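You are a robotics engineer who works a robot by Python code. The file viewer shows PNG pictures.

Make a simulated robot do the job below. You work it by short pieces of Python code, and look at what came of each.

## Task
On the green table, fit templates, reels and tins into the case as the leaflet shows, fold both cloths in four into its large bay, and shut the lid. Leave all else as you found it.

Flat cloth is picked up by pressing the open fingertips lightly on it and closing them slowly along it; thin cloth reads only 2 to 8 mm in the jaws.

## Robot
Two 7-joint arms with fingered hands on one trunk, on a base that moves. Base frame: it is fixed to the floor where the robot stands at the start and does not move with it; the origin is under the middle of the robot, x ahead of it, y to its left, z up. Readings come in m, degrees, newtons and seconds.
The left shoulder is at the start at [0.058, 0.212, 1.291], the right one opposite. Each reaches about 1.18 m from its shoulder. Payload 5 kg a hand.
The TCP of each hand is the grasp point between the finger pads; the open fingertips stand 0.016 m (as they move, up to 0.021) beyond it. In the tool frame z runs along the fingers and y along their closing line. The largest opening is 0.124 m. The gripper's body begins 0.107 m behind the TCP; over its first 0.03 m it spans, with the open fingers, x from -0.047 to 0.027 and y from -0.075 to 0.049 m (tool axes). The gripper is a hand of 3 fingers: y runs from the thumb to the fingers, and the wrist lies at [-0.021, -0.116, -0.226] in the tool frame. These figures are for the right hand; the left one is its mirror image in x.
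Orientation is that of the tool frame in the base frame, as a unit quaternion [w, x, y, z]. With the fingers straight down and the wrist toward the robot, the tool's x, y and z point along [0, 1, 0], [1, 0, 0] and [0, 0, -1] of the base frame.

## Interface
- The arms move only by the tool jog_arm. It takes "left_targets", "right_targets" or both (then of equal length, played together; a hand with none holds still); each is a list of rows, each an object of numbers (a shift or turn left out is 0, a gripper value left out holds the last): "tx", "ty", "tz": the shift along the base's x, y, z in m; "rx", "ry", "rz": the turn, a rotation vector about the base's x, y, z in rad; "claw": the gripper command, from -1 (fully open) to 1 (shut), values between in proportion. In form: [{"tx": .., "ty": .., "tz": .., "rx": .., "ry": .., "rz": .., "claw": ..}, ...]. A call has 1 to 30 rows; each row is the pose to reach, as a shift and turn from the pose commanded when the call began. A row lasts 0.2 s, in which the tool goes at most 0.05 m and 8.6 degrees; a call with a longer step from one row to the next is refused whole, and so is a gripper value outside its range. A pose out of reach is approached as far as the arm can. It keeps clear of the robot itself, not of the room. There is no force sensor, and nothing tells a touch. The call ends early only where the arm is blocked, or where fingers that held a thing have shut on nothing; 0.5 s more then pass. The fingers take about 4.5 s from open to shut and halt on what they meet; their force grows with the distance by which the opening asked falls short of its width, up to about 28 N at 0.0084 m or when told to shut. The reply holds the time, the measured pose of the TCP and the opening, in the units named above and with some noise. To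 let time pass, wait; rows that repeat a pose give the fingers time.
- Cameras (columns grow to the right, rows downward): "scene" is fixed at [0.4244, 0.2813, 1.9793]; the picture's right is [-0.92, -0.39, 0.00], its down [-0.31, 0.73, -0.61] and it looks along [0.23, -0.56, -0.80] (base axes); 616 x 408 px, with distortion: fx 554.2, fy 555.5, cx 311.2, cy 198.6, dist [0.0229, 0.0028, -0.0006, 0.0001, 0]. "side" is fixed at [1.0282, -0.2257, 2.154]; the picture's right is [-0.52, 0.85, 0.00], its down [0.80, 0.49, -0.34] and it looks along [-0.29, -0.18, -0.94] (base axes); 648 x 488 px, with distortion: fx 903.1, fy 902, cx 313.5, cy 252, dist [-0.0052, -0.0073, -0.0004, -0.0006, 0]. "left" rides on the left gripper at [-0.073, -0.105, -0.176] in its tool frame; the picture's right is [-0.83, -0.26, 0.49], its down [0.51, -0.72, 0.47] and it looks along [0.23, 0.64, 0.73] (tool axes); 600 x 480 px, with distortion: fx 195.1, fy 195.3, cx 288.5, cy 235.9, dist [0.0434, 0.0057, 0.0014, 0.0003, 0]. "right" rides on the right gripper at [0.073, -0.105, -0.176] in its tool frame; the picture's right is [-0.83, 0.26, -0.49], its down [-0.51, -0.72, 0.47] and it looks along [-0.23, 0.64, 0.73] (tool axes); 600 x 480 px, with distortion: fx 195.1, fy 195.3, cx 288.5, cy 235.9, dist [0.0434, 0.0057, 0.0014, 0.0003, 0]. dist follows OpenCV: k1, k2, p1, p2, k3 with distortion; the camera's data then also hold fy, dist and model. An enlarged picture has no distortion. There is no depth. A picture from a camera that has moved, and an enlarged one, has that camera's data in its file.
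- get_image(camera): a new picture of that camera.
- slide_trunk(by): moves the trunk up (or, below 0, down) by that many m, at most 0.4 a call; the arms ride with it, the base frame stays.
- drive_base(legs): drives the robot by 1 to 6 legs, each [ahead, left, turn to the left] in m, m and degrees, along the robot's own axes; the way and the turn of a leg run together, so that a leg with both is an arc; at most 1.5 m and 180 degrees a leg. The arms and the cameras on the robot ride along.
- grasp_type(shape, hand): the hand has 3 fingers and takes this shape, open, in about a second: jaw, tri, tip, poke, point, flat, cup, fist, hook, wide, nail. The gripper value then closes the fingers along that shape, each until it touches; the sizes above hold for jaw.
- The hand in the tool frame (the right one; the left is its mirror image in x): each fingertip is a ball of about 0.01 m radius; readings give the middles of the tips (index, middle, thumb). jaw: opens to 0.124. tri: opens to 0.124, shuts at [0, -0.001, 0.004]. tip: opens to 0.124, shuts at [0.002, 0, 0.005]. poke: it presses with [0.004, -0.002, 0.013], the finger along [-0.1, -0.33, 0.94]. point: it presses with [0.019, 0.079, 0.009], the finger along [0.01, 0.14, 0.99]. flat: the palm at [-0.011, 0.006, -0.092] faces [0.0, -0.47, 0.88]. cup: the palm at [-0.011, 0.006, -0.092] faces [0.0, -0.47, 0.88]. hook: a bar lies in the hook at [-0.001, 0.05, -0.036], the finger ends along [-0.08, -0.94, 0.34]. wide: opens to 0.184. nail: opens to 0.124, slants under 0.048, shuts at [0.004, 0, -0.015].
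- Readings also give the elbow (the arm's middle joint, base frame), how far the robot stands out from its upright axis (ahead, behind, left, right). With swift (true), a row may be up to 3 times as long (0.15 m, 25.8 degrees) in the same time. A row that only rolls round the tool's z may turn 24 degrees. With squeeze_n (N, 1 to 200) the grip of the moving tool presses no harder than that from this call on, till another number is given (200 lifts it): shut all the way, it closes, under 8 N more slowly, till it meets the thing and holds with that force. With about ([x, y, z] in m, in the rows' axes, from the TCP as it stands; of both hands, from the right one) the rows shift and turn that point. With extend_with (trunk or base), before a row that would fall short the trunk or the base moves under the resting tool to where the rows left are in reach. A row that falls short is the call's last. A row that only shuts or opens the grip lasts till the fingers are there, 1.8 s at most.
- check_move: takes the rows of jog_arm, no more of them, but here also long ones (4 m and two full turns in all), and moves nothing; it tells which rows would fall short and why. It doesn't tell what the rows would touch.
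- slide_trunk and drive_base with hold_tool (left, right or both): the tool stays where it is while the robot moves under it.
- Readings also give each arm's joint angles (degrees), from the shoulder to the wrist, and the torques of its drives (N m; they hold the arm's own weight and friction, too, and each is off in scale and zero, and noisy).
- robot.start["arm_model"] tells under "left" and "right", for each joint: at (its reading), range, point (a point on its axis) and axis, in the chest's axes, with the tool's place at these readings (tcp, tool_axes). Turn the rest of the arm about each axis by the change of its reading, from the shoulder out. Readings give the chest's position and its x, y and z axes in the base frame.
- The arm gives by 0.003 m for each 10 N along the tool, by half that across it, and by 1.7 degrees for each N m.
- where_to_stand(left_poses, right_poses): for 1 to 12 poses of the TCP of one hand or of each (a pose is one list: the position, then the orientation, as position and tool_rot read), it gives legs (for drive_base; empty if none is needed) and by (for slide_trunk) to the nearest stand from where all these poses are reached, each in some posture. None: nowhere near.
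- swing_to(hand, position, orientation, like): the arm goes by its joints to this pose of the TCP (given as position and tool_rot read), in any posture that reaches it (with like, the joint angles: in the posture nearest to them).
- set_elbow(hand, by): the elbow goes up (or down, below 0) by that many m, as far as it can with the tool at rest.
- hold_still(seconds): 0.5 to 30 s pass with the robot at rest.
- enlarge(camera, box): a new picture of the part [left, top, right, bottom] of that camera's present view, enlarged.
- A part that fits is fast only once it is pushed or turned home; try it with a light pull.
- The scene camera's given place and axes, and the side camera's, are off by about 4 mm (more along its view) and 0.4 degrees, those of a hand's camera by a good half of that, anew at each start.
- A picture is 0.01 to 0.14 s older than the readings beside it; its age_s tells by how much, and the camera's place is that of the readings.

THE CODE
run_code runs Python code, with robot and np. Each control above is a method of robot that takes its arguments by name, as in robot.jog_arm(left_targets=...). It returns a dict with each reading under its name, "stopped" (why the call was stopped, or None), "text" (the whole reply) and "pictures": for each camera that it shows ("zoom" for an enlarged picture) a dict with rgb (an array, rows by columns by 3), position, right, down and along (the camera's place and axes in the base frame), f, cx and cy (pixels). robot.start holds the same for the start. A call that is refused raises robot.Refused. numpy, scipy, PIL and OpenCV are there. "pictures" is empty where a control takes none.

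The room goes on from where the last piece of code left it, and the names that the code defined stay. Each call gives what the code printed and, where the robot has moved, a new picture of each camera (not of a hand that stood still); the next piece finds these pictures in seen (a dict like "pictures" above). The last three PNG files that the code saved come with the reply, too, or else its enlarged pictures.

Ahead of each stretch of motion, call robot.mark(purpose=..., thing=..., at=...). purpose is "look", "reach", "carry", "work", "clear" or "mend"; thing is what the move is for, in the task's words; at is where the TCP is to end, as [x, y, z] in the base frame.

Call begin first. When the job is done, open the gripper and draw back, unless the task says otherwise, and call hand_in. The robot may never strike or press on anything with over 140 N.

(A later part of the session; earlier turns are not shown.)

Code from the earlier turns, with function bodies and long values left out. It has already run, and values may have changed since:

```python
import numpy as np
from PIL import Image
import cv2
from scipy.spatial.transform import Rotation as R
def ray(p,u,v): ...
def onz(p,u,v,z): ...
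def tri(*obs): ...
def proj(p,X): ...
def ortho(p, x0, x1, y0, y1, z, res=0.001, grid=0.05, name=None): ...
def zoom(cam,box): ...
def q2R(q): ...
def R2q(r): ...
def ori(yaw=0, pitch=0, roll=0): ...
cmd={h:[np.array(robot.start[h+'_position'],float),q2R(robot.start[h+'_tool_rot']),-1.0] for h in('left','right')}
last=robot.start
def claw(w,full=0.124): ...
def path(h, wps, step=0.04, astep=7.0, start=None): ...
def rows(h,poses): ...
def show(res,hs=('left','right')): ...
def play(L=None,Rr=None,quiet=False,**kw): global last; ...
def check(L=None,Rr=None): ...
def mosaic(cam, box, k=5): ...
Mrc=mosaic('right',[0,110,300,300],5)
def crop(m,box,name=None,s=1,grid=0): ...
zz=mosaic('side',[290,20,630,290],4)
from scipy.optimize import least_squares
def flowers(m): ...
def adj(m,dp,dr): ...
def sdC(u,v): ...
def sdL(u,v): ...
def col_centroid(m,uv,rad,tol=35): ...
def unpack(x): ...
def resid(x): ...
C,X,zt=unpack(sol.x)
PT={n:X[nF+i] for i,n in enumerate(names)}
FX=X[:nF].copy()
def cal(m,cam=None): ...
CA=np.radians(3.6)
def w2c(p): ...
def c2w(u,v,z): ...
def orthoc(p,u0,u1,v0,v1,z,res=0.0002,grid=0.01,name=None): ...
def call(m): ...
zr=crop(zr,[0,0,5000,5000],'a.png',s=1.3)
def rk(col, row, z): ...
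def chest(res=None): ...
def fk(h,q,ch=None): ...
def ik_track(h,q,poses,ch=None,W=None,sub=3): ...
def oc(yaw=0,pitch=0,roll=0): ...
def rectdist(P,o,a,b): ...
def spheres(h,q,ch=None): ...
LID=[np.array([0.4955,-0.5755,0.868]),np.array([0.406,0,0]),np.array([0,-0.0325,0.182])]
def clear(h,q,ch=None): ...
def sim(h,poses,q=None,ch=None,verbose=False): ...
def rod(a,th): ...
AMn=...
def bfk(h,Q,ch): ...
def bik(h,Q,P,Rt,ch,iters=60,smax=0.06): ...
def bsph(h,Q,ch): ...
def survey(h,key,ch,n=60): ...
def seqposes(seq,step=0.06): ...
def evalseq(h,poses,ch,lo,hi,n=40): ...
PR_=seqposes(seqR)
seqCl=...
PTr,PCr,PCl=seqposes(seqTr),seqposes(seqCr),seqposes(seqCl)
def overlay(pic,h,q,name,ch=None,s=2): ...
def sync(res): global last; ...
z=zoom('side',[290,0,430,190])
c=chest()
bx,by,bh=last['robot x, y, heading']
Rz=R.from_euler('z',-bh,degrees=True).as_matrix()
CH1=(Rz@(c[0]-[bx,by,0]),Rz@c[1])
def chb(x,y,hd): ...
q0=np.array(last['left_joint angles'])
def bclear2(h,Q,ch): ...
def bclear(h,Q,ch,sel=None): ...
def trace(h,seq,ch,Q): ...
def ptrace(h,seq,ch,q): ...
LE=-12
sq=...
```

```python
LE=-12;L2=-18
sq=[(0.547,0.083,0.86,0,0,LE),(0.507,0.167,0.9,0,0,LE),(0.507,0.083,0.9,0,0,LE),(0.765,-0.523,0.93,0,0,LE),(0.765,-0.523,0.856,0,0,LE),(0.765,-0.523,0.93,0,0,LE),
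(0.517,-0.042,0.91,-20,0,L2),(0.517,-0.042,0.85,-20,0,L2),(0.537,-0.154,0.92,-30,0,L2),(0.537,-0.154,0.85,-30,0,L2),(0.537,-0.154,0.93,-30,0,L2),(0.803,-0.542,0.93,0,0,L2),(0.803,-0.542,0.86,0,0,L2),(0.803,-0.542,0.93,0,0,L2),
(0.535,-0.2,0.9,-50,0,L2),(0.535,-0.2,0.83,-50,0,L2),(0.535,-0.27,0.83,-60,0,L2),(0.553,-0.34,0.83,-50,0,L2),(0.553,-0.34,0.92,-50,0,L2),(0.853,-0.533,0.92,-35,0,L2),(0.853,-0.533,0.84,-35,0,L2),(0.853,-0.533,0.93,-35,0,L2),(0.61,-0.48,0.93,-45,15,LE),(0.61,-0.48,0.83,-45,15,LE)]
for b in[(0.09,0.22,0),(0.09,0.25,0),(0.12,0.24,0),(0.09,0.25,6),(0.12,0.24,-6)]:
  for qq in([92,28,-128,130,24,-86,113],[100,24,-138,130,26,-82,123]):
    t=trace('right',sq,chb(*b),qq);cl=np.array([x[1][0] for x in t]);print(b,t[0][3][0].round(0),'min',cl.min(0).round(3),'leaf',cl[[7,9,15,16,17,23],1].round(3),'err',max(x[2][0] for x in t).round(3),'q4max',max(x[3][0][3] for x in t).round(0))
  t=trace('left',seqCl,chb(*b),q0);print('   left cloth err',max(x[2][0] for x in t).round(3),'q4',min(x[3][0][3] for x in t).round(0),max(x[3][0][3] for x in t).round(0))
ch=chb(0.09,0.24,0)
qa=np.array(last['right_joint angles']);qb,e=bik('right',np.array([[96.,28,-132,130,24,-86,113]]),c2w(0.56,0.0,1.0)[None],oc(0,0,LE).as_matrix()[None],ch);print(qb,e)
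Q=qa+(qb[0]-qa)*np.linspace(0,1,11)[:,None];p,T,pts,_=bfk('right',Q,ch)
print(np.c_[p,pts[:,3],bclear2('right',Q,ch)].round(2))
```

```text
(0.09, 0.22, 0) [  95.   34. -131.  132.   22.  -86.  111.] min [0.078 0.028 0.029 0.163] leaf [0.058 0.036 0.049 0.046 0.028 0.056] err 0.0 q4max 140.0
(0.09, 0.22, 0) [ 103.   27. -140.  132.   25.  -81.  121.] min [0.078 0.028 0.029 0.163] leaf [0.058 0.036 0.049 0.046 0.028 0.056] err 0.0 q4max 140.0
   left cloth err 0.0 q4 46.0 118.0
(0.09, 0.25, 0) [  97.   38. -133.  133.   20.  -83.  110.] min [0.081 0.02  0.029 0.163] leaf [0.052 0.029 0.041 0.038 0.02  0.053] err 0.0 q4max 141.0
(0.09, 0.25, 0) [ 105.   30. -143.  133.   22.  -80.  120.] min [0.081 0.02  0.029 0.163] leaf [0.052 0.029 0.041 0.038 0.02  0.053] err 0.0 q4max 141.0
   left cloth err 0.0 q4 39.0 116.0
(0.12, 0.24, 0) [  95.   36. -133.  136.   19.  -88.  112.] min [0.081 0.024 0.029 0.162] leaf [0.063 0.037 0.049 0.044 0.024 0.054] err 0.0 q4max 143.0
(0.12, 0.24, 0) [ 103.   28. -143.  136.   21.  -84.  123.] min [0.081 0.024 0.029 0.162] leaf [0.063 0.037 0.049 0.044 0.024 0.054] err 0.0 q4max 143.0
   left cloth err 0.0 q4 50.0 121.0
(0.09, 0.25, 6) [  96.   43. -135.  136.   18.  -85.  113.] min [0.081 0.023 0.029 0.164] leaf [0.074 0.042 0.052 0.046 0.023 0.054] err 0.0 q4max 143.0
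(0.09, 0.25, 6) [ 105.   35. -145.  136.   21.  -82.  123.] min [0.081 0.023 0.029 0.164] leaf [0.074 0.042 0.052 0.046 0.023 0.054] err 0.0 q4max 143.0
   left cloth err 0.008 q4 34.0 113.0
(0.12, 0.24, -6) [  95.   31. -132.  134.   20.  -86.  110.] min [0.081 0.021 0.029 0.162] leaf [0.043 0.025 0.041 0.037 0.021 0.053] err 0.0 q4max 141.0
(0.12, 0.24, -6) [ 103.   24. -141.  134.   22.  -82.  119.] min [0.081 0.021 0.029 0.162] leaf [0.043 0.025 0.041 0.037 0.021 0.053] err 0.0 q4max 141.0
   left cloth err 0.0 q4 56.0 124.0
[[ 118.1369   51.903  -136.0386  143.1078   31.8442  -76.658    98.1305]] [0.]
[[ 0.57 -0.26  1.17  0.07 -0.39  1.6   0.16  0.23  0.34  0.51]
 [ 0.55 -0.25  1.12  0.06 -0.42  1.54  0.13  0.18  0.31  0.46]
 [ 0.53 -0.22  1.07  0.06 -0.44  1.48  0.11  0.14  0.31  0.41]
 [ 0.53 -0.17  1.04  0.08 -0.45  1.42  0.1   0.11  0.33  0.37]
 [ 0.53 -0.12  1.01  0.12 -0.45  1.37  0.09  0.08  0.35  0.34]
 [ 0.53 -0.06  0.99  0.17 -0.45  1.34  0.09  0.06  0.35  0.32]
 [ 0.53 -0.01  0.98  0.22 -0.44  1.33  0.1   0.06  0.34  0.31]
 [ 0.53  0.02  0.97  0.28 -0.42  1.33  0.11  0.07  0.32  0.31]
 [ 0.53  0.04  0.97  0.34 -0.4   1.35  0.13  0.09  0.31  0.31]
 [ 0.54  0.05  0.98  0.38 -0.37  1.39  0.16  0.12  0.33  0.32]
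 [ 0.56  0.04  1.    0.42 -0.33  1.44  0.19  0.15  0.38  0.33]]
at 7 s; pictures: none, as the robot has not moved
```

```python
robot.mark(purpose='reach',thing='orange template',at=c2w(0.59,0.07,0.985).tolist())
res=robot.drive_base(legs=[[0.0,0.062,0]]);sync(res);print(res['stopped'],res['robot x, y, heading'],res['stands out'])
ch=chest();LE=-12
qg,e=bik('right',np.array([[99.,31,-135,132,23,-84,116]]),c2w(0.547,0.083,0.86)[None],oc(0,0,LE).as_matrix()[None],ch)
tp=c2w(0.59,0.07,0.985)
qb,e=bik('right',qg,tp[None],oc(0,0,LE).as_matrix()[None],ch,smax=0.02);print(qg,qb,e)
qa=np.array(last['right_joint angles'])
Q=qa+(qb[0]-qa)*np.linspace(0,1,15)[:,None];p,T,pts,_=bfk('right',Q,ch);cl=bclear2('right',Q,ch);print(cl.min(0),p[:,2].min())
if cl.min()>0.04 and e[0]<0.001:
    res=robot.swing_to(hand='right',position=tp.tolist(),orientation=R2q(oc(0,0,LE)),like=qb[0].tolist());sync(res)
    cmd['right'][0]=tp;cmd['right'][1]=oc(0,0,LE);show(res);print(res['text'])
```

```text
None [0.089, 0.2243, -0.2] [0.66, 0.26, 0.72, 0.71]
[[  99.1425   31.1959 -135.6963  131.9798   22.9257  -83.0173  114.9494]] [[ 113.6469   36.8141 -130.6314  136.6002   37.0805  -79.3034  105.8486]] [0.]
[0.0763 0.0545 0.2717 0.2919] 0.9624569493245899
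left pos [0.6558 0.4742 1.11  ] err [0. 0. 0.] rot err [0. 0. 0.] open 0.1235 elbow [0.2991, 0.8491, 1.222] q [56.6, 62.9, -44.9, 132.3, 48.0, -86.1, 57.0]
right pos [0.5838 0.1069 0.9845] err [-0.0006 -0.     -0.0005] rot err [ 0.1 -0.2  0. ] open 0.1239 elbow [0.4982, -0.2611, 1.4229] q [111.2, 38.0, -128.2, 136.5, 36.5, -80.9, 104.2]
t 14.2 stopped None
t: 14.2
left_position: [0.6558, 0.4742, 1.11]
left_tool_rot: [0.0, 0.707, 0.707, 0.0]
left_opening: 0.1235
left_shape: jaw
left_fingertips: [[-0.0088, 0.071, 0.0037], [0.0165, 0.0727, 0.0053], [0.0005, -0.072, 0.0017]]
left_joint angles: [56.6, 62.9, -44.9, 132.3, 48.0, -86.1, 57.0]
left_joint torques: [19.78, 6.99, 14.82, 0.63, -1.24, 1.19, 0.56]
left_elbow: [0.2991, 0.8491, 1.222]
right_position: [0.5838, 0.1069, 0.9845]
right_tool_rot: [0.077, 0.681, 0.725, -0.07]
right_opening: 0.1239
right_shape: jaw
right_fingertips: [[0.0089, 0.0711, 0.004], [-0.0153, 0.0716, 0.0051], [0.0, -0.0717, 0.0017]]
right_joint angles: [111.2, 38.0, -128.2, 136.5, 36.5, -80.9, 104.2]
right_joint torques: [31.8, -3.71, 12.79, 2.7, -0.86, -0.8, 0.0]
right_elbow: [0.4982, -0.2611, 1.4229]
trunk travel left (down, up): [-0.55, 0.013]
robot x, y, heading: [0.0889, 0.2242, -0.2]
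stands out: [0.66, 0.26, 0.72, 0.58]
chest position: [0.087, 0.2227, 1.3713]
chest axes: [[0.9852, 0.0004, -0.1714], [-0.0004, 1.0, 0.0], [0.1714, 0.0001, 0.9852]]
at 14 s; pictures: scene, right, left, side
```

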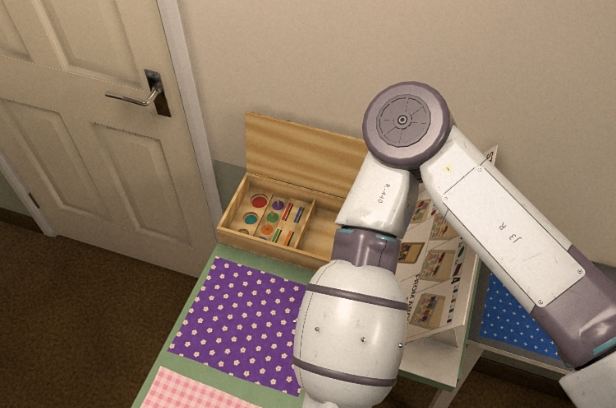

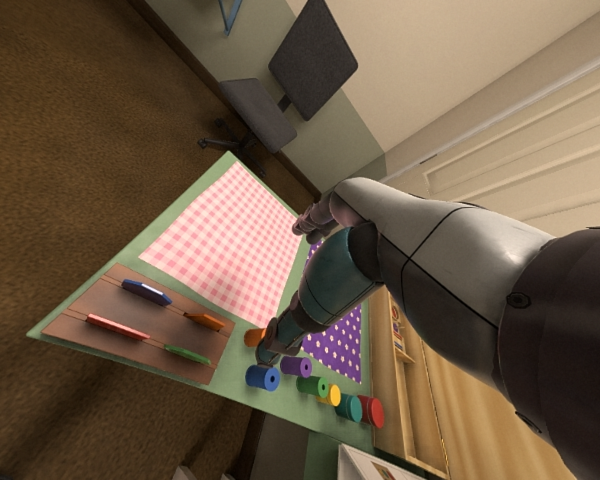

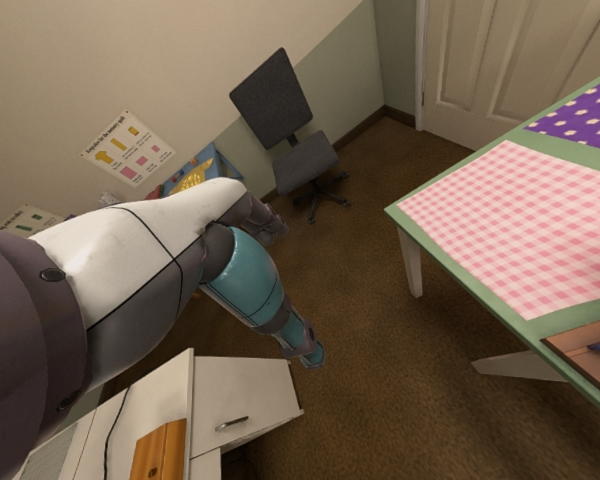

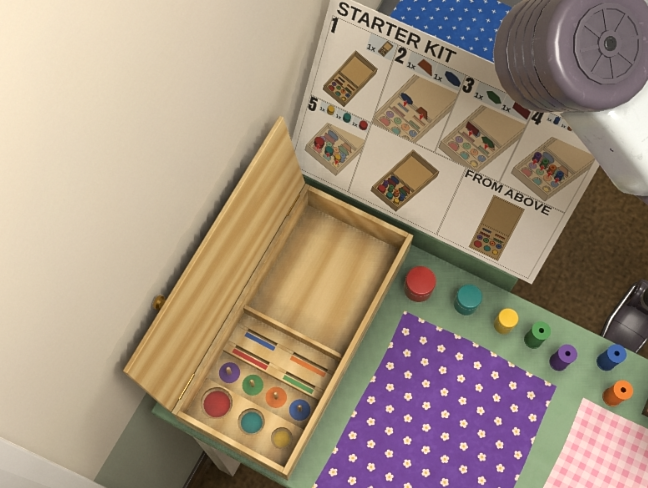

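```python
Mr1=mosaic('right',[20,245,320,400],5);Image.fromarray(Mr1['rgb']).save('a.png');Mr1['read']=dict(last);print(Mr1['rgb'].shape)
```

```text
(924, 1702, 3)
at 14 s; pictures: a.png
```

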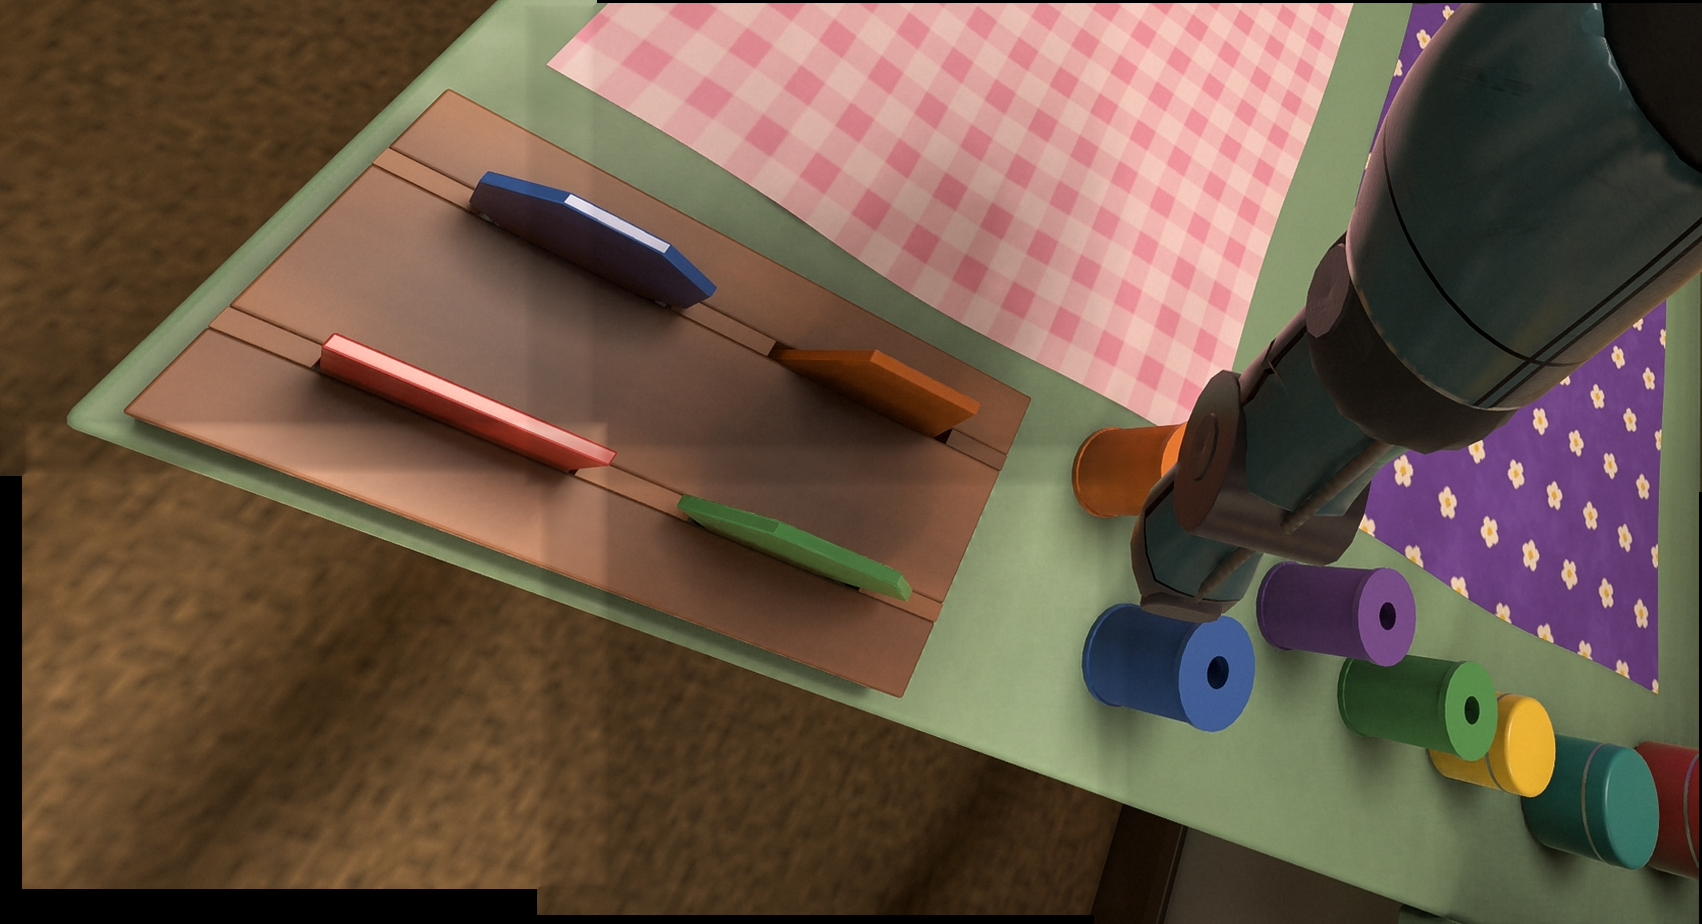

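```python
ZR=0.8212
def pnp(m,Xs,uvs,sig=1.0,pri=(0.01,1.0)):
    Xs=np.array(Xs);uvs=np.array(uvs,float)
    f=lambda x:np.concatenate([((proj(adj(m,x[:3],x[3:]),Xs)-uvs)/np.reshape(sig,(-1,1))).ravel(),x[:3]/pri[0],x[3:]/np.radians(pri[1])])
    s=least_squares(f,np.zeros(6),loss='soft_l1',x_scale=0.001);o=adj(m,s.x[:3],s.x[3:])
    return o,s.x,proj(o,Xs)-uvs
rc_=[(799,43),(1183,413),(249,843),(38,448)]
RK=[onz(zr,*uv,ZR) for uv in rc_];print(w2c(np.array(RK)))
PK=onz(zr,49,348,0.7982)
Xs=RK+[PK,PT['hole_blue'],PT['hole_purple'],PT['hole_green']]
uv=[(1030,398),(902,697),(124,411),(447,89),(547,65),(1217.5,672),(1387.5,615.5),(1471.5,709.5)]
o,x,e=pnp(Mr1,Xs,uv)
fl=flowers(Mr1);pf=proj(o,FX)
for p in fl:
    d=np.linalg.norm(pf-p,axis=1)
    if d.min()<8: Xs.append(FX[d.argmin()]);uv.append(p)
Cr1,x,e=pnp(Mr1,Xs,uv);print(len(Xs),x[:3],np.degrees(x[3:]),e.round(1).tolist())
for n,a,b in[('or top L near',(578,231),(870,358)),('or top L far',(569,220),(876,350)),('or top R far',(732,135),(979,404)),('or top R near',(741,147),(976,413)),
  ('bl top L near',(198,428),(564,203)),('bl top R near',(308,372),(665,252)),('bl top L far',(192,417),(570,193)),('bl sh L near',(144,479),(479,182)),('bl sh R near',(396,349),(712,296)),('bl low L',(168,493),(470,203)),('bl low R',(404,371),(697,305)),
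  ('red L near',(249,685),(324,345)),('red L far',(243,670),(332,333)),('red R far',(531,531),(617,454)),('red R near',(539,545),(611,465)),
  ('gr top L near',(751,443),(772,531)),('gr top R near',(941,350),(897,583)),('gr tip L near',(658,507),(677,506)),('gr tip R near',(1004,341),(907,601))]:
    X_,e=tri((zr,*a),(Cr1,*b));print(n,w2c(X_),e)
```

```text
[[0.567  0.0353 0.8212]
 [0.4871 0.0354 0.8212]
 [0.487  0.2157 0.8212]
 [0.5667 0.2157 0.8212]]
26 [ 0.0011  0.001  -0.0024] [-0.2437 -0.0999  0.1251] [[0.2, -0.1], [-1.4, -0.2], [-0.1, 0.2], [0.4, 1.0], [0.0, -0.8], [0.2, -0.5], [-0.2, 0.1], [0.5, 0.2], [-0.1, 0.1], [-0.1, 0.0], [-0.0, 0.1], [0.1, 0.0], [-0.1, 0.0], [0.0, -0.0], [-0.2, -0.0], [0.0, 0.0], [-0.0, 0.0], [-0.1, -0.0], [0.0, 0.1], [-0.0, -0.0], [0.1, -0.0], [0.0, -0.0], [0.0, -0.0], [0.1, -0.0], [0.1, -0.0], [0.1, -0.0]]
or top L near [0.5465 0.0998 0.8638] [0.0002, 0.0002]
or top L far [0.5483 0.1001 0.8661] [0.0001, 0.0001]
or top R far [0.5483 0.0683 0.8654] [0.0, 0.0]
or top R near [0.5452 0.0695 0.8692] [0.0001, 0.0001]
bl top L near [0.5443 0.1783 0.8735] [0.0001, 0.0001]
bl top R near [0.545  0.1554 0.871 ] [0.0002, 0.0002]
bl top L far [0.5478 0.1786 0.8679] [0.0, 0.0]
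bl sh L near [0.5451 0.1945 0.8523] [0.0001, 0.0001]
bl sh R near [0.5452 0.1389 0.8533] [0.0002, 0.0002]
bl low L [0.545  0.1941 0.83  ] [0.0002, 0.0002]
bl low R [0.5423 0.14   0.8494] [0.0006, 0.0006]
red L near [0.5051 0.1942 0.8731] [0.0001, 0.0001]
red L far [0.5084 0.1952 0.8615] [0.0001, 0.0001]
red R far [0.5078 0.1389 0.868 ] [0.0, 0.0]
red R near [0.5052 0.1393 0.8725] [0.0001, 0.0001]
gr top L near [0.506  0.1006 0.8643] [0.0001, 0.0001]
gr top R near [0.506  0.0678 0.8648] [0.0001, 0.0001]
gr tip L near [0.5053 0.1169 0.8416] [0.0, 0.0]
gr tip R near [0.5054 0.0532 0.8404] [0.0001, 0.0001]
at 14 s; pictures: none, as the robot has not moved
```

```python
def camR(m): return R.from_matrix(np.array([m['right'],m['down'],m['along']],float).T)
def true_tool(told_pic,true_pic,res,h='right'):
    # tool pose if the camera sits on its mount as told
    Q=camR(true_pic)*camR(told_pic).inv()
    return np.array(true_pic['position'])+Q.apply(np.array(res[h+'_position'])-told_pic['position']),Q*q2R(res[h+'_tool_rot'])
p0t,r0t=true_tool(Mrc,C['rc'],robot.start);print(p0t-robot.start['right_position'])
p1t,r1t=true_tool(Mr1,Cr1,Mr1['read']);print(p1t-Mr1['read']['right_position'])
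tips0=p0t+r0t.apply(robot.start['right_fingertips'])
def balls(m,tips,name,pad=120,s=2,rad=0.01):
    uv=proj(m,tips);c=crop(m,[*(uv.min(0)-pad),*(uv.max(0)+pad)],s=s);im=c['rgb'].copy()
    for p in tips:
        d=p-c['position'];d/=np.linalg.norm(d);a=np.cross(d,[0.3,0.5,0.8]);a/=np.linalg.norm(a);b=np.cross(d,a)
        th=np.linspace(0,2*np.pi,40)[:,None];cv2.polylines(im,[proj(c,p+rad*(np.cos(th)*a+np.sin(th)*b)).round().astype(np.int32)],True,(0,255,0),1)
    Image.fromarray(im).save(name);return c
balls(C['sc'],tips0,'a.png');balls(cal(zz,'side'),tips0,'b.png');balls(C['rc'],tips0,'c.png',pad=150,s=1);
```

```text
[-0.0022 -0.0025 -0.0001]
[ 0.0016  0.0006 -0.0018]
at 14 s; pictures: a.png, b.png, c.png
```

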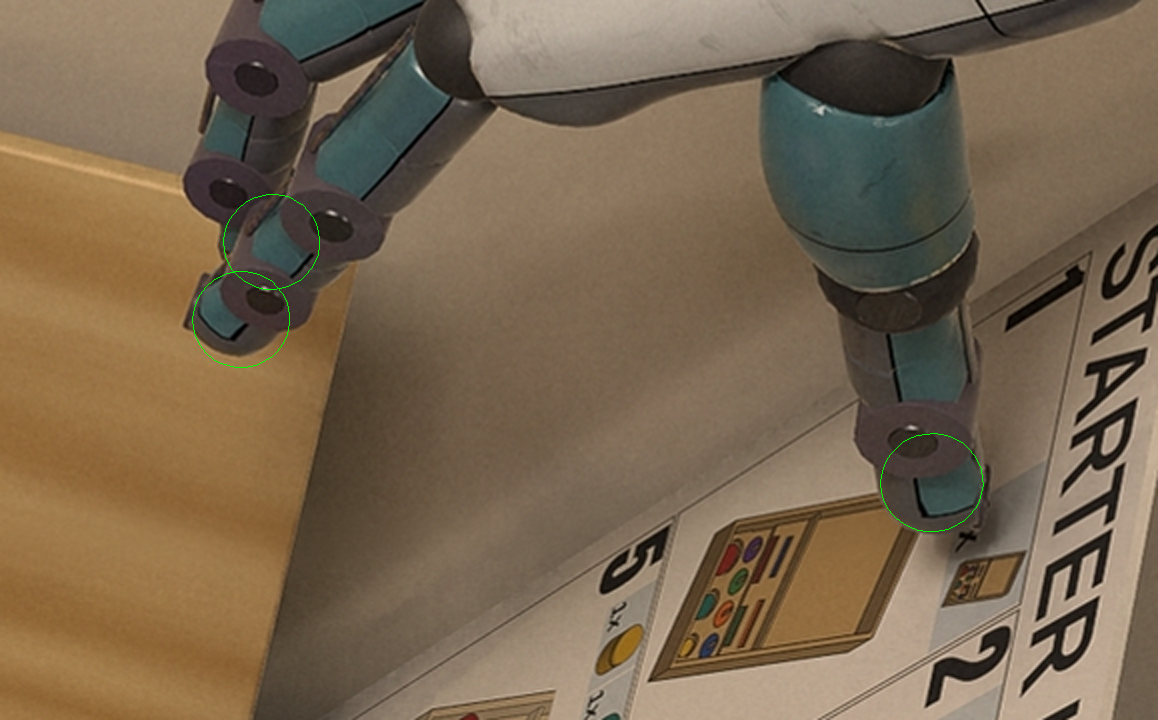

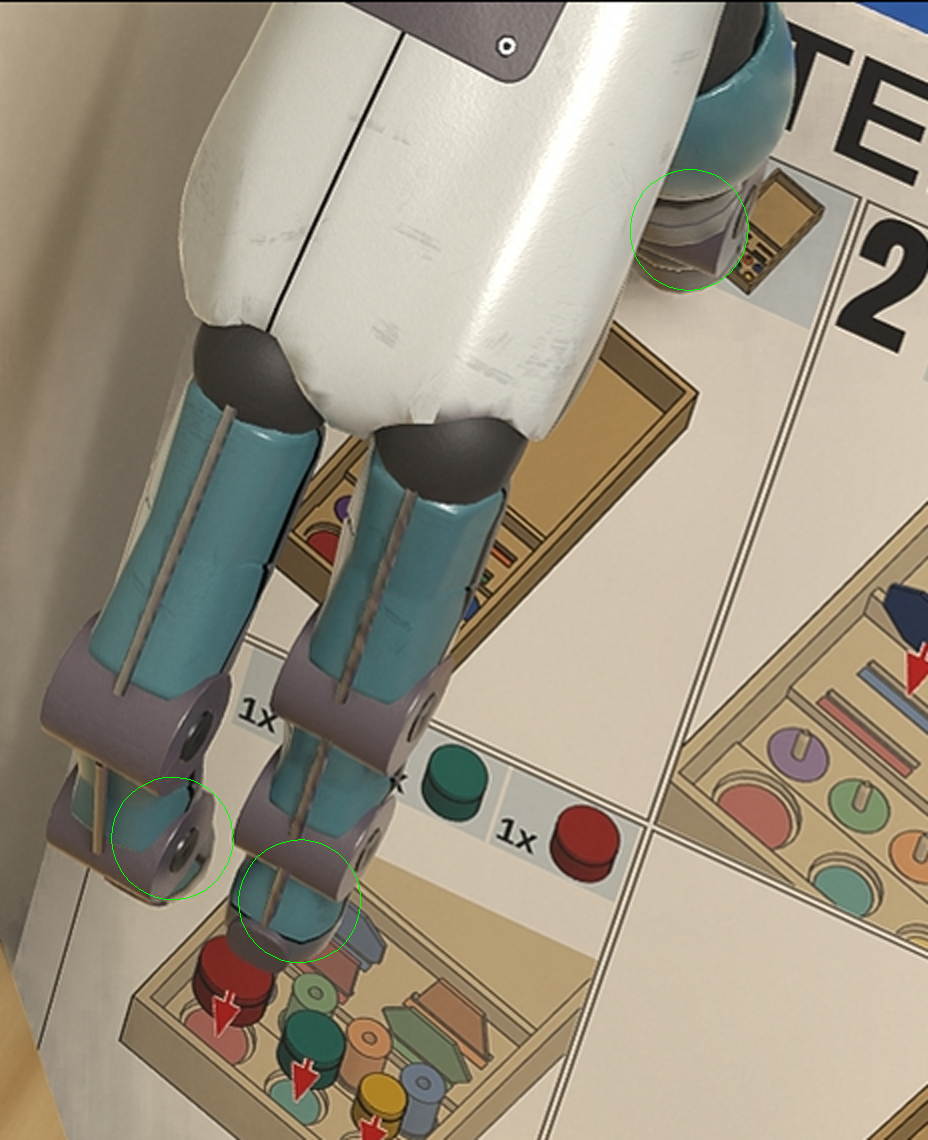

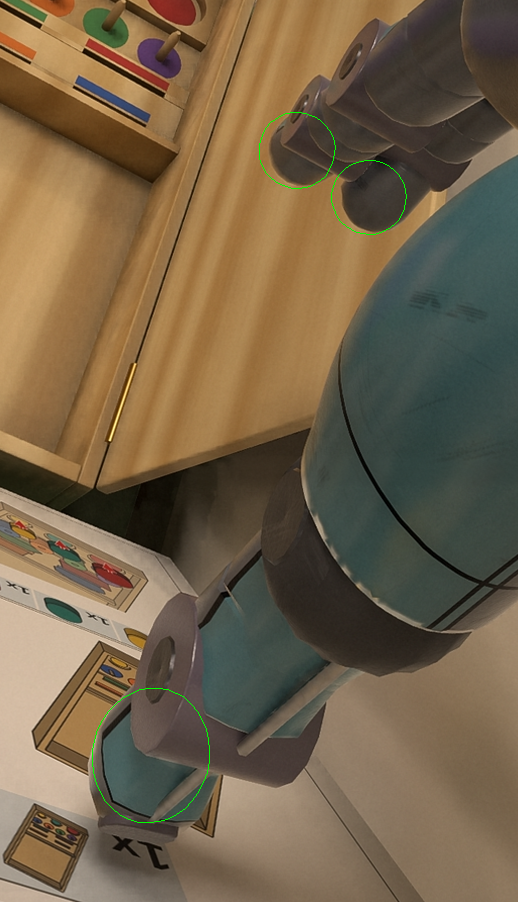

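```python
GC=np.array([-0.0055,-0.0005,0.0045])   # middle of the three finger tips in the tool frame
OFF=p1t-Mr1['read']['right_position']
def tcp_for(g,r,off,gc=GC): return np.array(g)-r.apply(gc)-off
rT=oc(0,0,LE)
TPL={'orange':(0.5473,0.0842),'blue':(0.5473,0.1668),'green':(0.507,0.0845),'red':(0.507,0.1669)}
hov=tcp_for(c2w(*TPL['orange'],0.884),rT,OFF)
P=path('right',[dict(p=hov+[0,0,0.02],r=rT,c=claw(0.018),n=11),dict(p=hov,n=6)])
def simp(h,P):
    ch=chest();Q=np.array([last[h+'_joint angles']],float);cl=[];rg=AMn[h]['rg'];mg=[];em=0
    for p,r,_ in P:
        Q,e=bik(h,Q,p[None],r.as_matrix()[None],ch,iters=10,smax=0.02);cl.append(bclear2(h,Q,ch)[0]);mg.append(np.minimum(Q[0]-rg[:,0],rg[:,1]-Q[0]));em=max(em,e[0])
    cl=np.array(cl);mg=np.array(mg).min(0)
    print('sim',h,'clear',cl.min(0).round(3),'margin %.0f j%d'%(mg.min(),mg.argmin()+1),'err %.4f'%em,'q',Q[0].round(0))
    return cl.min()>0.012 and em<0.002
if simp('right',P):
    robot.mark(purpose='reach',thing='orange template',at=hov.tolist())
    res=play(None,P);print(res['right_fingertips'])
    Mr2=mosaic('right',[150,190,380,400],5);Mr2['read']=dict(last);Image.fromarray(Mr2['rgb']).save('a.png')
```

```text
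sim right clear [0.261 0.138 0.37  0.221] margin 7 j4 err 0.0001 q [ 100.   32. -132.  134.   26.  -85.  113.]
right pos [0.5395 0.1244 0.8893] err [0.0001 0.0003 0.0003] rot err [ 0.1 -0.2  0. ] open 0.0192 elbow [0.5062, -0.2481, 1.306] q [94.0, 36.2, -125.7, 134.2, 23.6, -88.0, 106.7]
t 17.9 stopped None
[[0.0088, 0.0183, 0.0057], [-0.0148, 0.0192, 0.0049], [0.0005, -0.0193, 0.0029]]
at 18 s; pictures: scene, right, side, a.png
```

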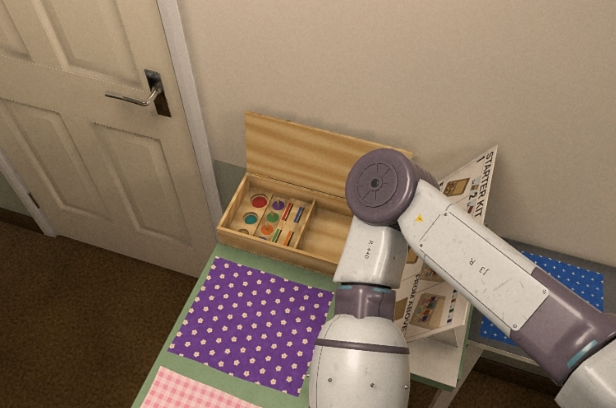

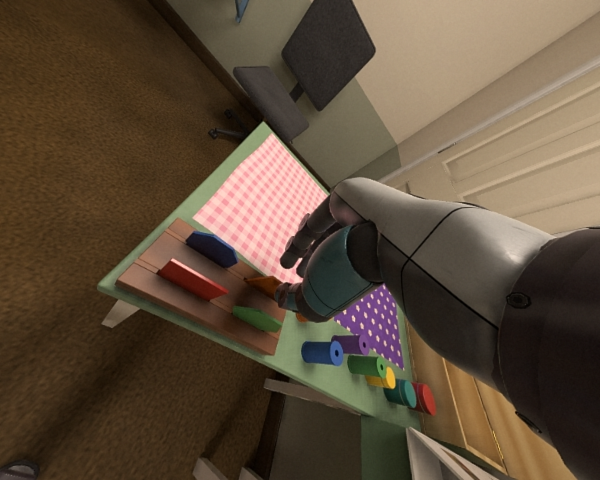

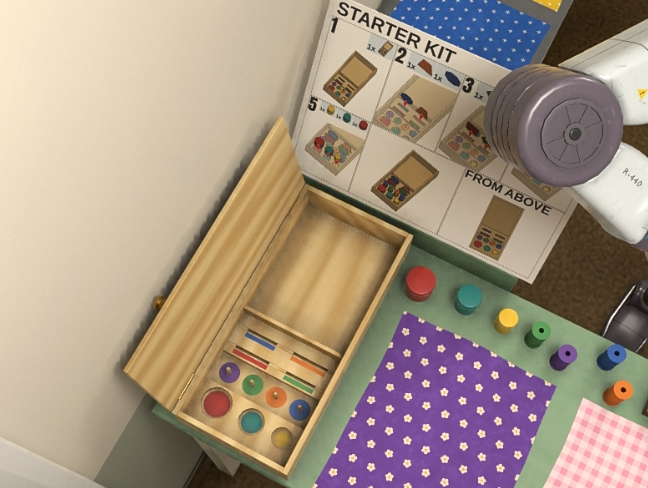

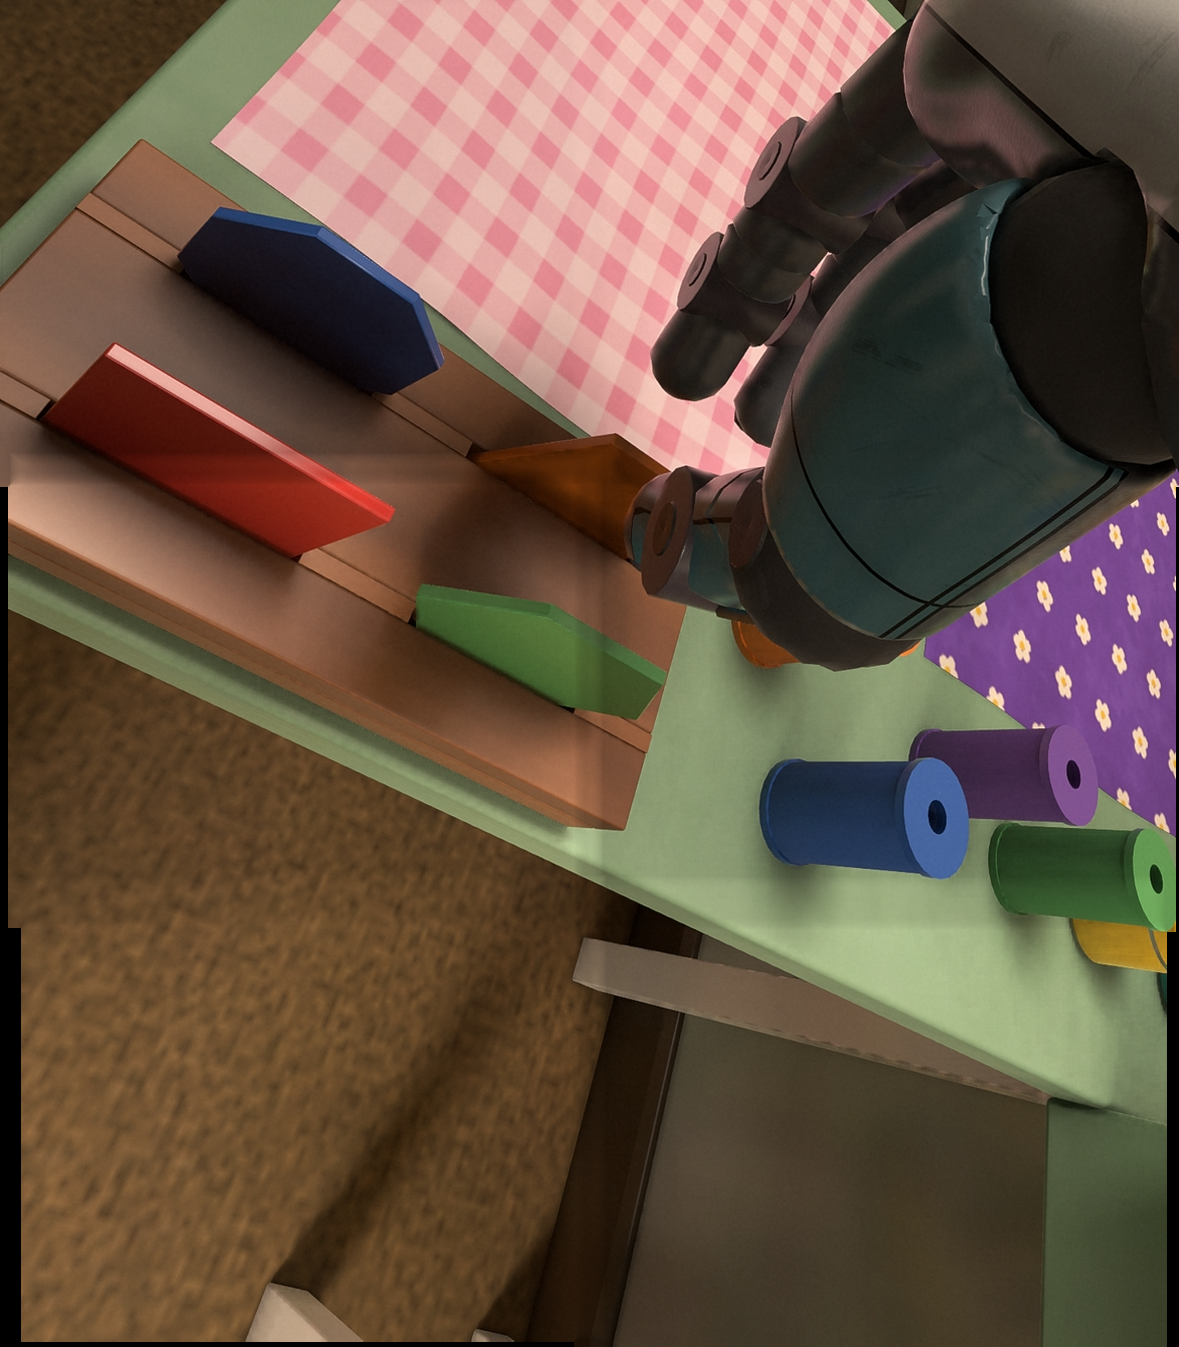

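```python
def seg(a,b,n=None,m=0.08):
    a=np.array(a,float);b=np.array(b,float);n=n or max(3,int(np.linalg.norm(b-a)/0.002));t=np.linspace(m,1-m,n)[:,None]
    return np.c_[a+(b-a)*t,np.tile((b-a)/np.linalg.norm(b-a),(n,1))]
def circ(c,r,n=36,a0=0,a1=360):
    th=np.radians(np.linspace(a0,a1,n,endpoint=False));return np.c_[c[0]+r*np.cos(th),c[1]+r*np.sin(th),np.full(n,c[2]),-np.sin(th),np.cos(th),np.zeros(n)]
RC=R.from_euler('z',CA)
def cw(E): return np.c_[RC.apply(E[:,:3]),RC.apply(E[:,3:])]
def lab(m):
    if '_lab' not in m or m['_lab'].shape[:2]!=m['rgb'].shape[:2]:
        x=np.log(m['rgb'].astype(np.float32)+12);m['_lab']=cv2.GaussianBlur(x,(0,0),0.9)
    return m['_lab']
def find_edges(m,uv,nrm,rng_,thr=0.03,im=None):
    im=lab(m) if im is None else im;s=np.arange(-rng_-1,rng_+1.01,0.5);tan=np.c_[-nrm[:,1],nrm[:,0]];pr=0
    for k in(-2,0,2):
        P=uv[:,None]+nrm[:,None]*s[None,:,None]+tan[:,None]*k
        pr=pr+cv2.remap(im,P[...,0].astype(np.float32),P[...,1].astype(np.float32),cv2.INTER_LINEAR,borderMode=cv2.BORDER_REPLICATE)/3
    if pr.ndim==2: pr=pr[...,None]
    g=np.linalg.norm(pr[:,2:]-pr[:,:-2],axis=2);s=s[1:-1]
    pk=np.zeros_like(g,bool);pk[:,1:-1]=(g[:,1:-1]>=g[:,:-2])&(g[:,1:-1]>g[:,2:])
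    sc_=np.where(pk,np.minimum(g,0.12)*np.exp(-(s/(rng_*0.9))**2),0);i=sc_.argmax(1).clip(1,len(s)-2);j=np.arange(len(i))
    a,b,c=g[j,i-1],g[j,i],g[j,i+1];d=s[i]+0.5*0.5*(a-c)/np.minimum(a-2*b+c,-1e-6)
    H,W=im.shape[:2];ok=(sc_.max(1)>0)&(b>thr)&(uv[:,0]>8)&(uv[:,1]>8)&(uv[:,0]<W-8)&(uv[:,1]<H-8)
    return d,ok
def edgefit(views,x0,prior,ranges=(10,5,3,2),extra=None,thr=0.03,verbose=True):
    # views: list of (picture, fn(x)->(camera, edge samples in world))
    x=np.array(x0,float);x0=x.copy()
    for rg_ in ranges:
        tg=[]
        for m,fn in views:
            c,E=fn(x);uv=proj(c,E[:,:3]);t=proj(c,E[:,:3]+1e-4*E[:,3:])-uv;t/=np.linalg.norm(t,axis=1)[:,None]+1e-12;n=np.c_[t[:,1],-t[:,0]]
            d,ok=find_edges(m,uv,n,rg_,thr)
            if 'mask' in m:
                H,W=m['mask'].shape;ok&=~m['mask'][uv[:,1].astype(int).clip(0,H-1),uv[:,0].astype(int).clip(0,W-1)]
            tg.append((uv+n*d[:,None],n,ok))
        fs=max(0.5,rg_/4)
        def f(x):
            r=[]
            for (m,fn),(q,n,ok) in zip(views,tg):
                c,E=fn(x);e=((proj(c,E[:,:3])-q)*n).sum(1)[ok];r.append(np.sign(e)*np.sqrt(np.log1p((e/fs)**2))*0.5)
            r.append((x-x0)/prior)
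            if extra: r.append(extra(x))
            return np.concatenate(r)
        s=least_squares(f,x,x_scale=prior,diff_step=None,max_nfev=25);x=s.x
    sd_=np.sqrt(np.diag(np.linalg.inv(s.jac.T@s.jac)));info=[]
    for (m,fn),(q,n,ok) in zip(views,tg):
        c,E=fn(x);e=((proj(c,E[:,:3])-q)*n).sum(1);inl=ok&(np.abs(e)<1.2);info.append((proj(c,E[:,:3]),inl))
        if verbose: print(' edges %d/%d rms %.2f px'%(inl.sum(),len(ok),e[inl].std() if inl.any() else -1))
    return x,sd_,info
def draw(m,infos,name,s=1,box=None):
    im=cv2.resize(m['rgb'],None,fx=s,fy=s,interpolation=cv2.INTER_CUBIC) if s!=1 else m['rgb'].copy()
    im=(255*(im/255.)**0.75).astype(np.uint8)
    for uv,inl in infos:
        for p,k in zip((uv+0.5)*s-0.5,inl):
            if np.abs(p).max()<1e4: cv2.circle(im,(int(round(p[0]*4)),int(round(p[1]*4))),5,(0,255,0) if k else (255,0,255),-1,cv2.LINE_AA,2)
    if box is not None: im=im[max(0,int(box[1]*s)):int(box[3]*s),max(0,int(box[0]*s)):int(box[2]*s)]
    Image.fromarray(im).save(name)
Xs=[RK[1],RK[3],PK,PT['hole_blue'],PT['hole_purple'],PT['hole_green']];uv=[(625,829),(141,139),(211,143),(937,817),(1073.5,774),(1156.5,878.5)]
o,x,e=pnp(Mr2,Xs,uv);fl=flowers(Mr2);pf=proj(o,FX)
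for p in fl:
    d=np.linalg.norm(pf-p,axis=1)
    if d.min()<8: Xs.append(FX[d.argmin()]);uv.append(p)
Cr2,x,e=pnp(Mr2,Xs,uv);print(len(Xs),x[:3],np.degrees(x[3:]),np.abs(e).max())
p2t,r2t=true_tool(Mr2,Cr2,Mr2['read']);print('tool off',p2t-Mr2['read']['right_position'],'tips',w2c(p2t+r2t.apply(last['right_fingertips'])))
def onu(m,uv,u):
    o,d=ray(m,*uv);o=w2c(o);d=w2c(d);return o+d*(u-o[0])/d[0]
def orthov(p,u,v0,v1,z0,z1,res=0.0001):
    vs=np.arange(v1,v0,-res);zs=np.arange(z1,z0,-res);ZZ,VV=np.meshgrid(zs,vs,indexing='ij')
    P=RC.apply(np.c_[np.full(ZZ.size,u),VV.ravel(),ZZ.ravel()]);uv=proj(p,P).astype(np.float32)
    return cv2.remap(p['rgb'],uv[:,0].reshape(ZZ.shape),uv[:,1].reshape(ZZ.shape),cv2.INTER_CUBIC)
for n,a,b in[('red L near',(249,685),(107,357)),('red L far',(243,670),(115,343)),('red R far',(531,531),(395,510)),('red R near',(539,545),(390,521)),('bl top L near',(198,428),(316,235)),('bl top R near',(308,372),(414,300)),('bl sh L',(144,479),(215,216)),('bl sh R',(396,349),(439,369)),('bl low L',(168,493),(178,258)),('bl low R',(404,371),(391,393)),('gr top L',(751,443),(547,614)),('gr top R',(941,350),(661,688)),('gr tip L',(658,507),(417,596)),('gr tip R',(1004,341),(637,719)),('or top L',(578,231),(612,444))]:
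    X_,e=tri((zr,*a),(Cr2,*b));print(n,w2c(X_),e)
```

```text
20 [ 0.0009  0.0013 -0.0035] [-0.2958 -0.0727  0.1302] 1.6459490030381403
tool off [ 0.0013  0.0007 -0.0028] tips [[0.5659 0.0984 0.8791]
 [0.5669 0.0755 0.8849]
 [0.5283 0.0908 0.8835]]
red L near [0.5054 0.1946 0.8665] [0.0004, 0.0004]
red L far [0.508  0.1946 0.8659] [0.0, 0.0]
red R far [0.508  0.1388 0.8659] [0.0, 0.0]
red R near [0.5056 0.139  0.8668] [0.0001, 0.0001]
bl top L near [0.5459 0.1787 0.8661] [0.0002, 0.0002]
bl top R near [0.5458 0.1555 0.867 ] [0.0002, 0.0002]
bl sh L [0.5454 0.1946 0.8507] [0.0001, 0.0001]
bl sh R [0.5457 0.1387 0.8495] [0.0, 0.0]
bl low L [0.5459 0.1944 0.8257] [0.0002, 0.0002]
bl low R [0.5459 0.1391 0.8267] [0.0001, 0.0001]
gr top L [0.5057 0.1008 0.8659] [0.0, 0.0]
gr top R [0.5058 0.0673 0.8634] [0.0004, 0.0004]
gr tip L [0.5055 0.1165 0.8384] [0.0002, 0.0002]
gr tip R [0.5057 0.0525 0.8377] [0.0001, 0.0001]
or top L [0.546  0.0999 0.865 ] [0.0001, 0.0001]
at 18 s; pictures: none, as the robot has not moved
```

```python
OFF=p2t-Mr2['read']['right_position'];rT=oc(0,-2.5,LE)
gp=tcp_for(c2w(*TPL['orange'],0.8545),rT,OFF)
P=path('right',[dict(p=gp,r=rT,n=4)])
robot.mark(purpose='reach',thing='orange template',at=gp.tolist())
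res=play(None,P)
res=play(None,path('right',[dict(c=1.0)]),squeeze_n=12);print(res['right_fingertips'])
Mr3=mosaic('right',[110,190,380,400],5);Mr3['read']=dict(last);Image.fromarray(Mr3['rgb']).save('a.png')
```

```text
right pos [0.5394 0.1241 0.8607] err [-0.0002  0.0001  0.0001] rot err [ 0.1  0.3 -0.1] open 0.0192 elbow [0.4979, -0.25, 1.269] q [89.0, 36.6, -124.9, 132.4, 17.5, -89.4, 106.5]
t 19.2 stopped None
right pos [0.5397 0.1239 0.8603] err [ 0.0001 -0.0001 -0.0003] rot err [-0.2  0.  -0.2] open 0.0 elbow [0.4989, -0.2479, 1.268] q [88.9, 36.3, -125.0, 132.3, 17.3, -89.9, 106.5]
t 20.8 stopped None
[[0.0087, 0.0061, 0.0055], [-0.0157, 0.0066, 0.0041], [0.0, -0.0129, 0.0028]]
at 21 s; pictures: scene, right, side, a.png
```

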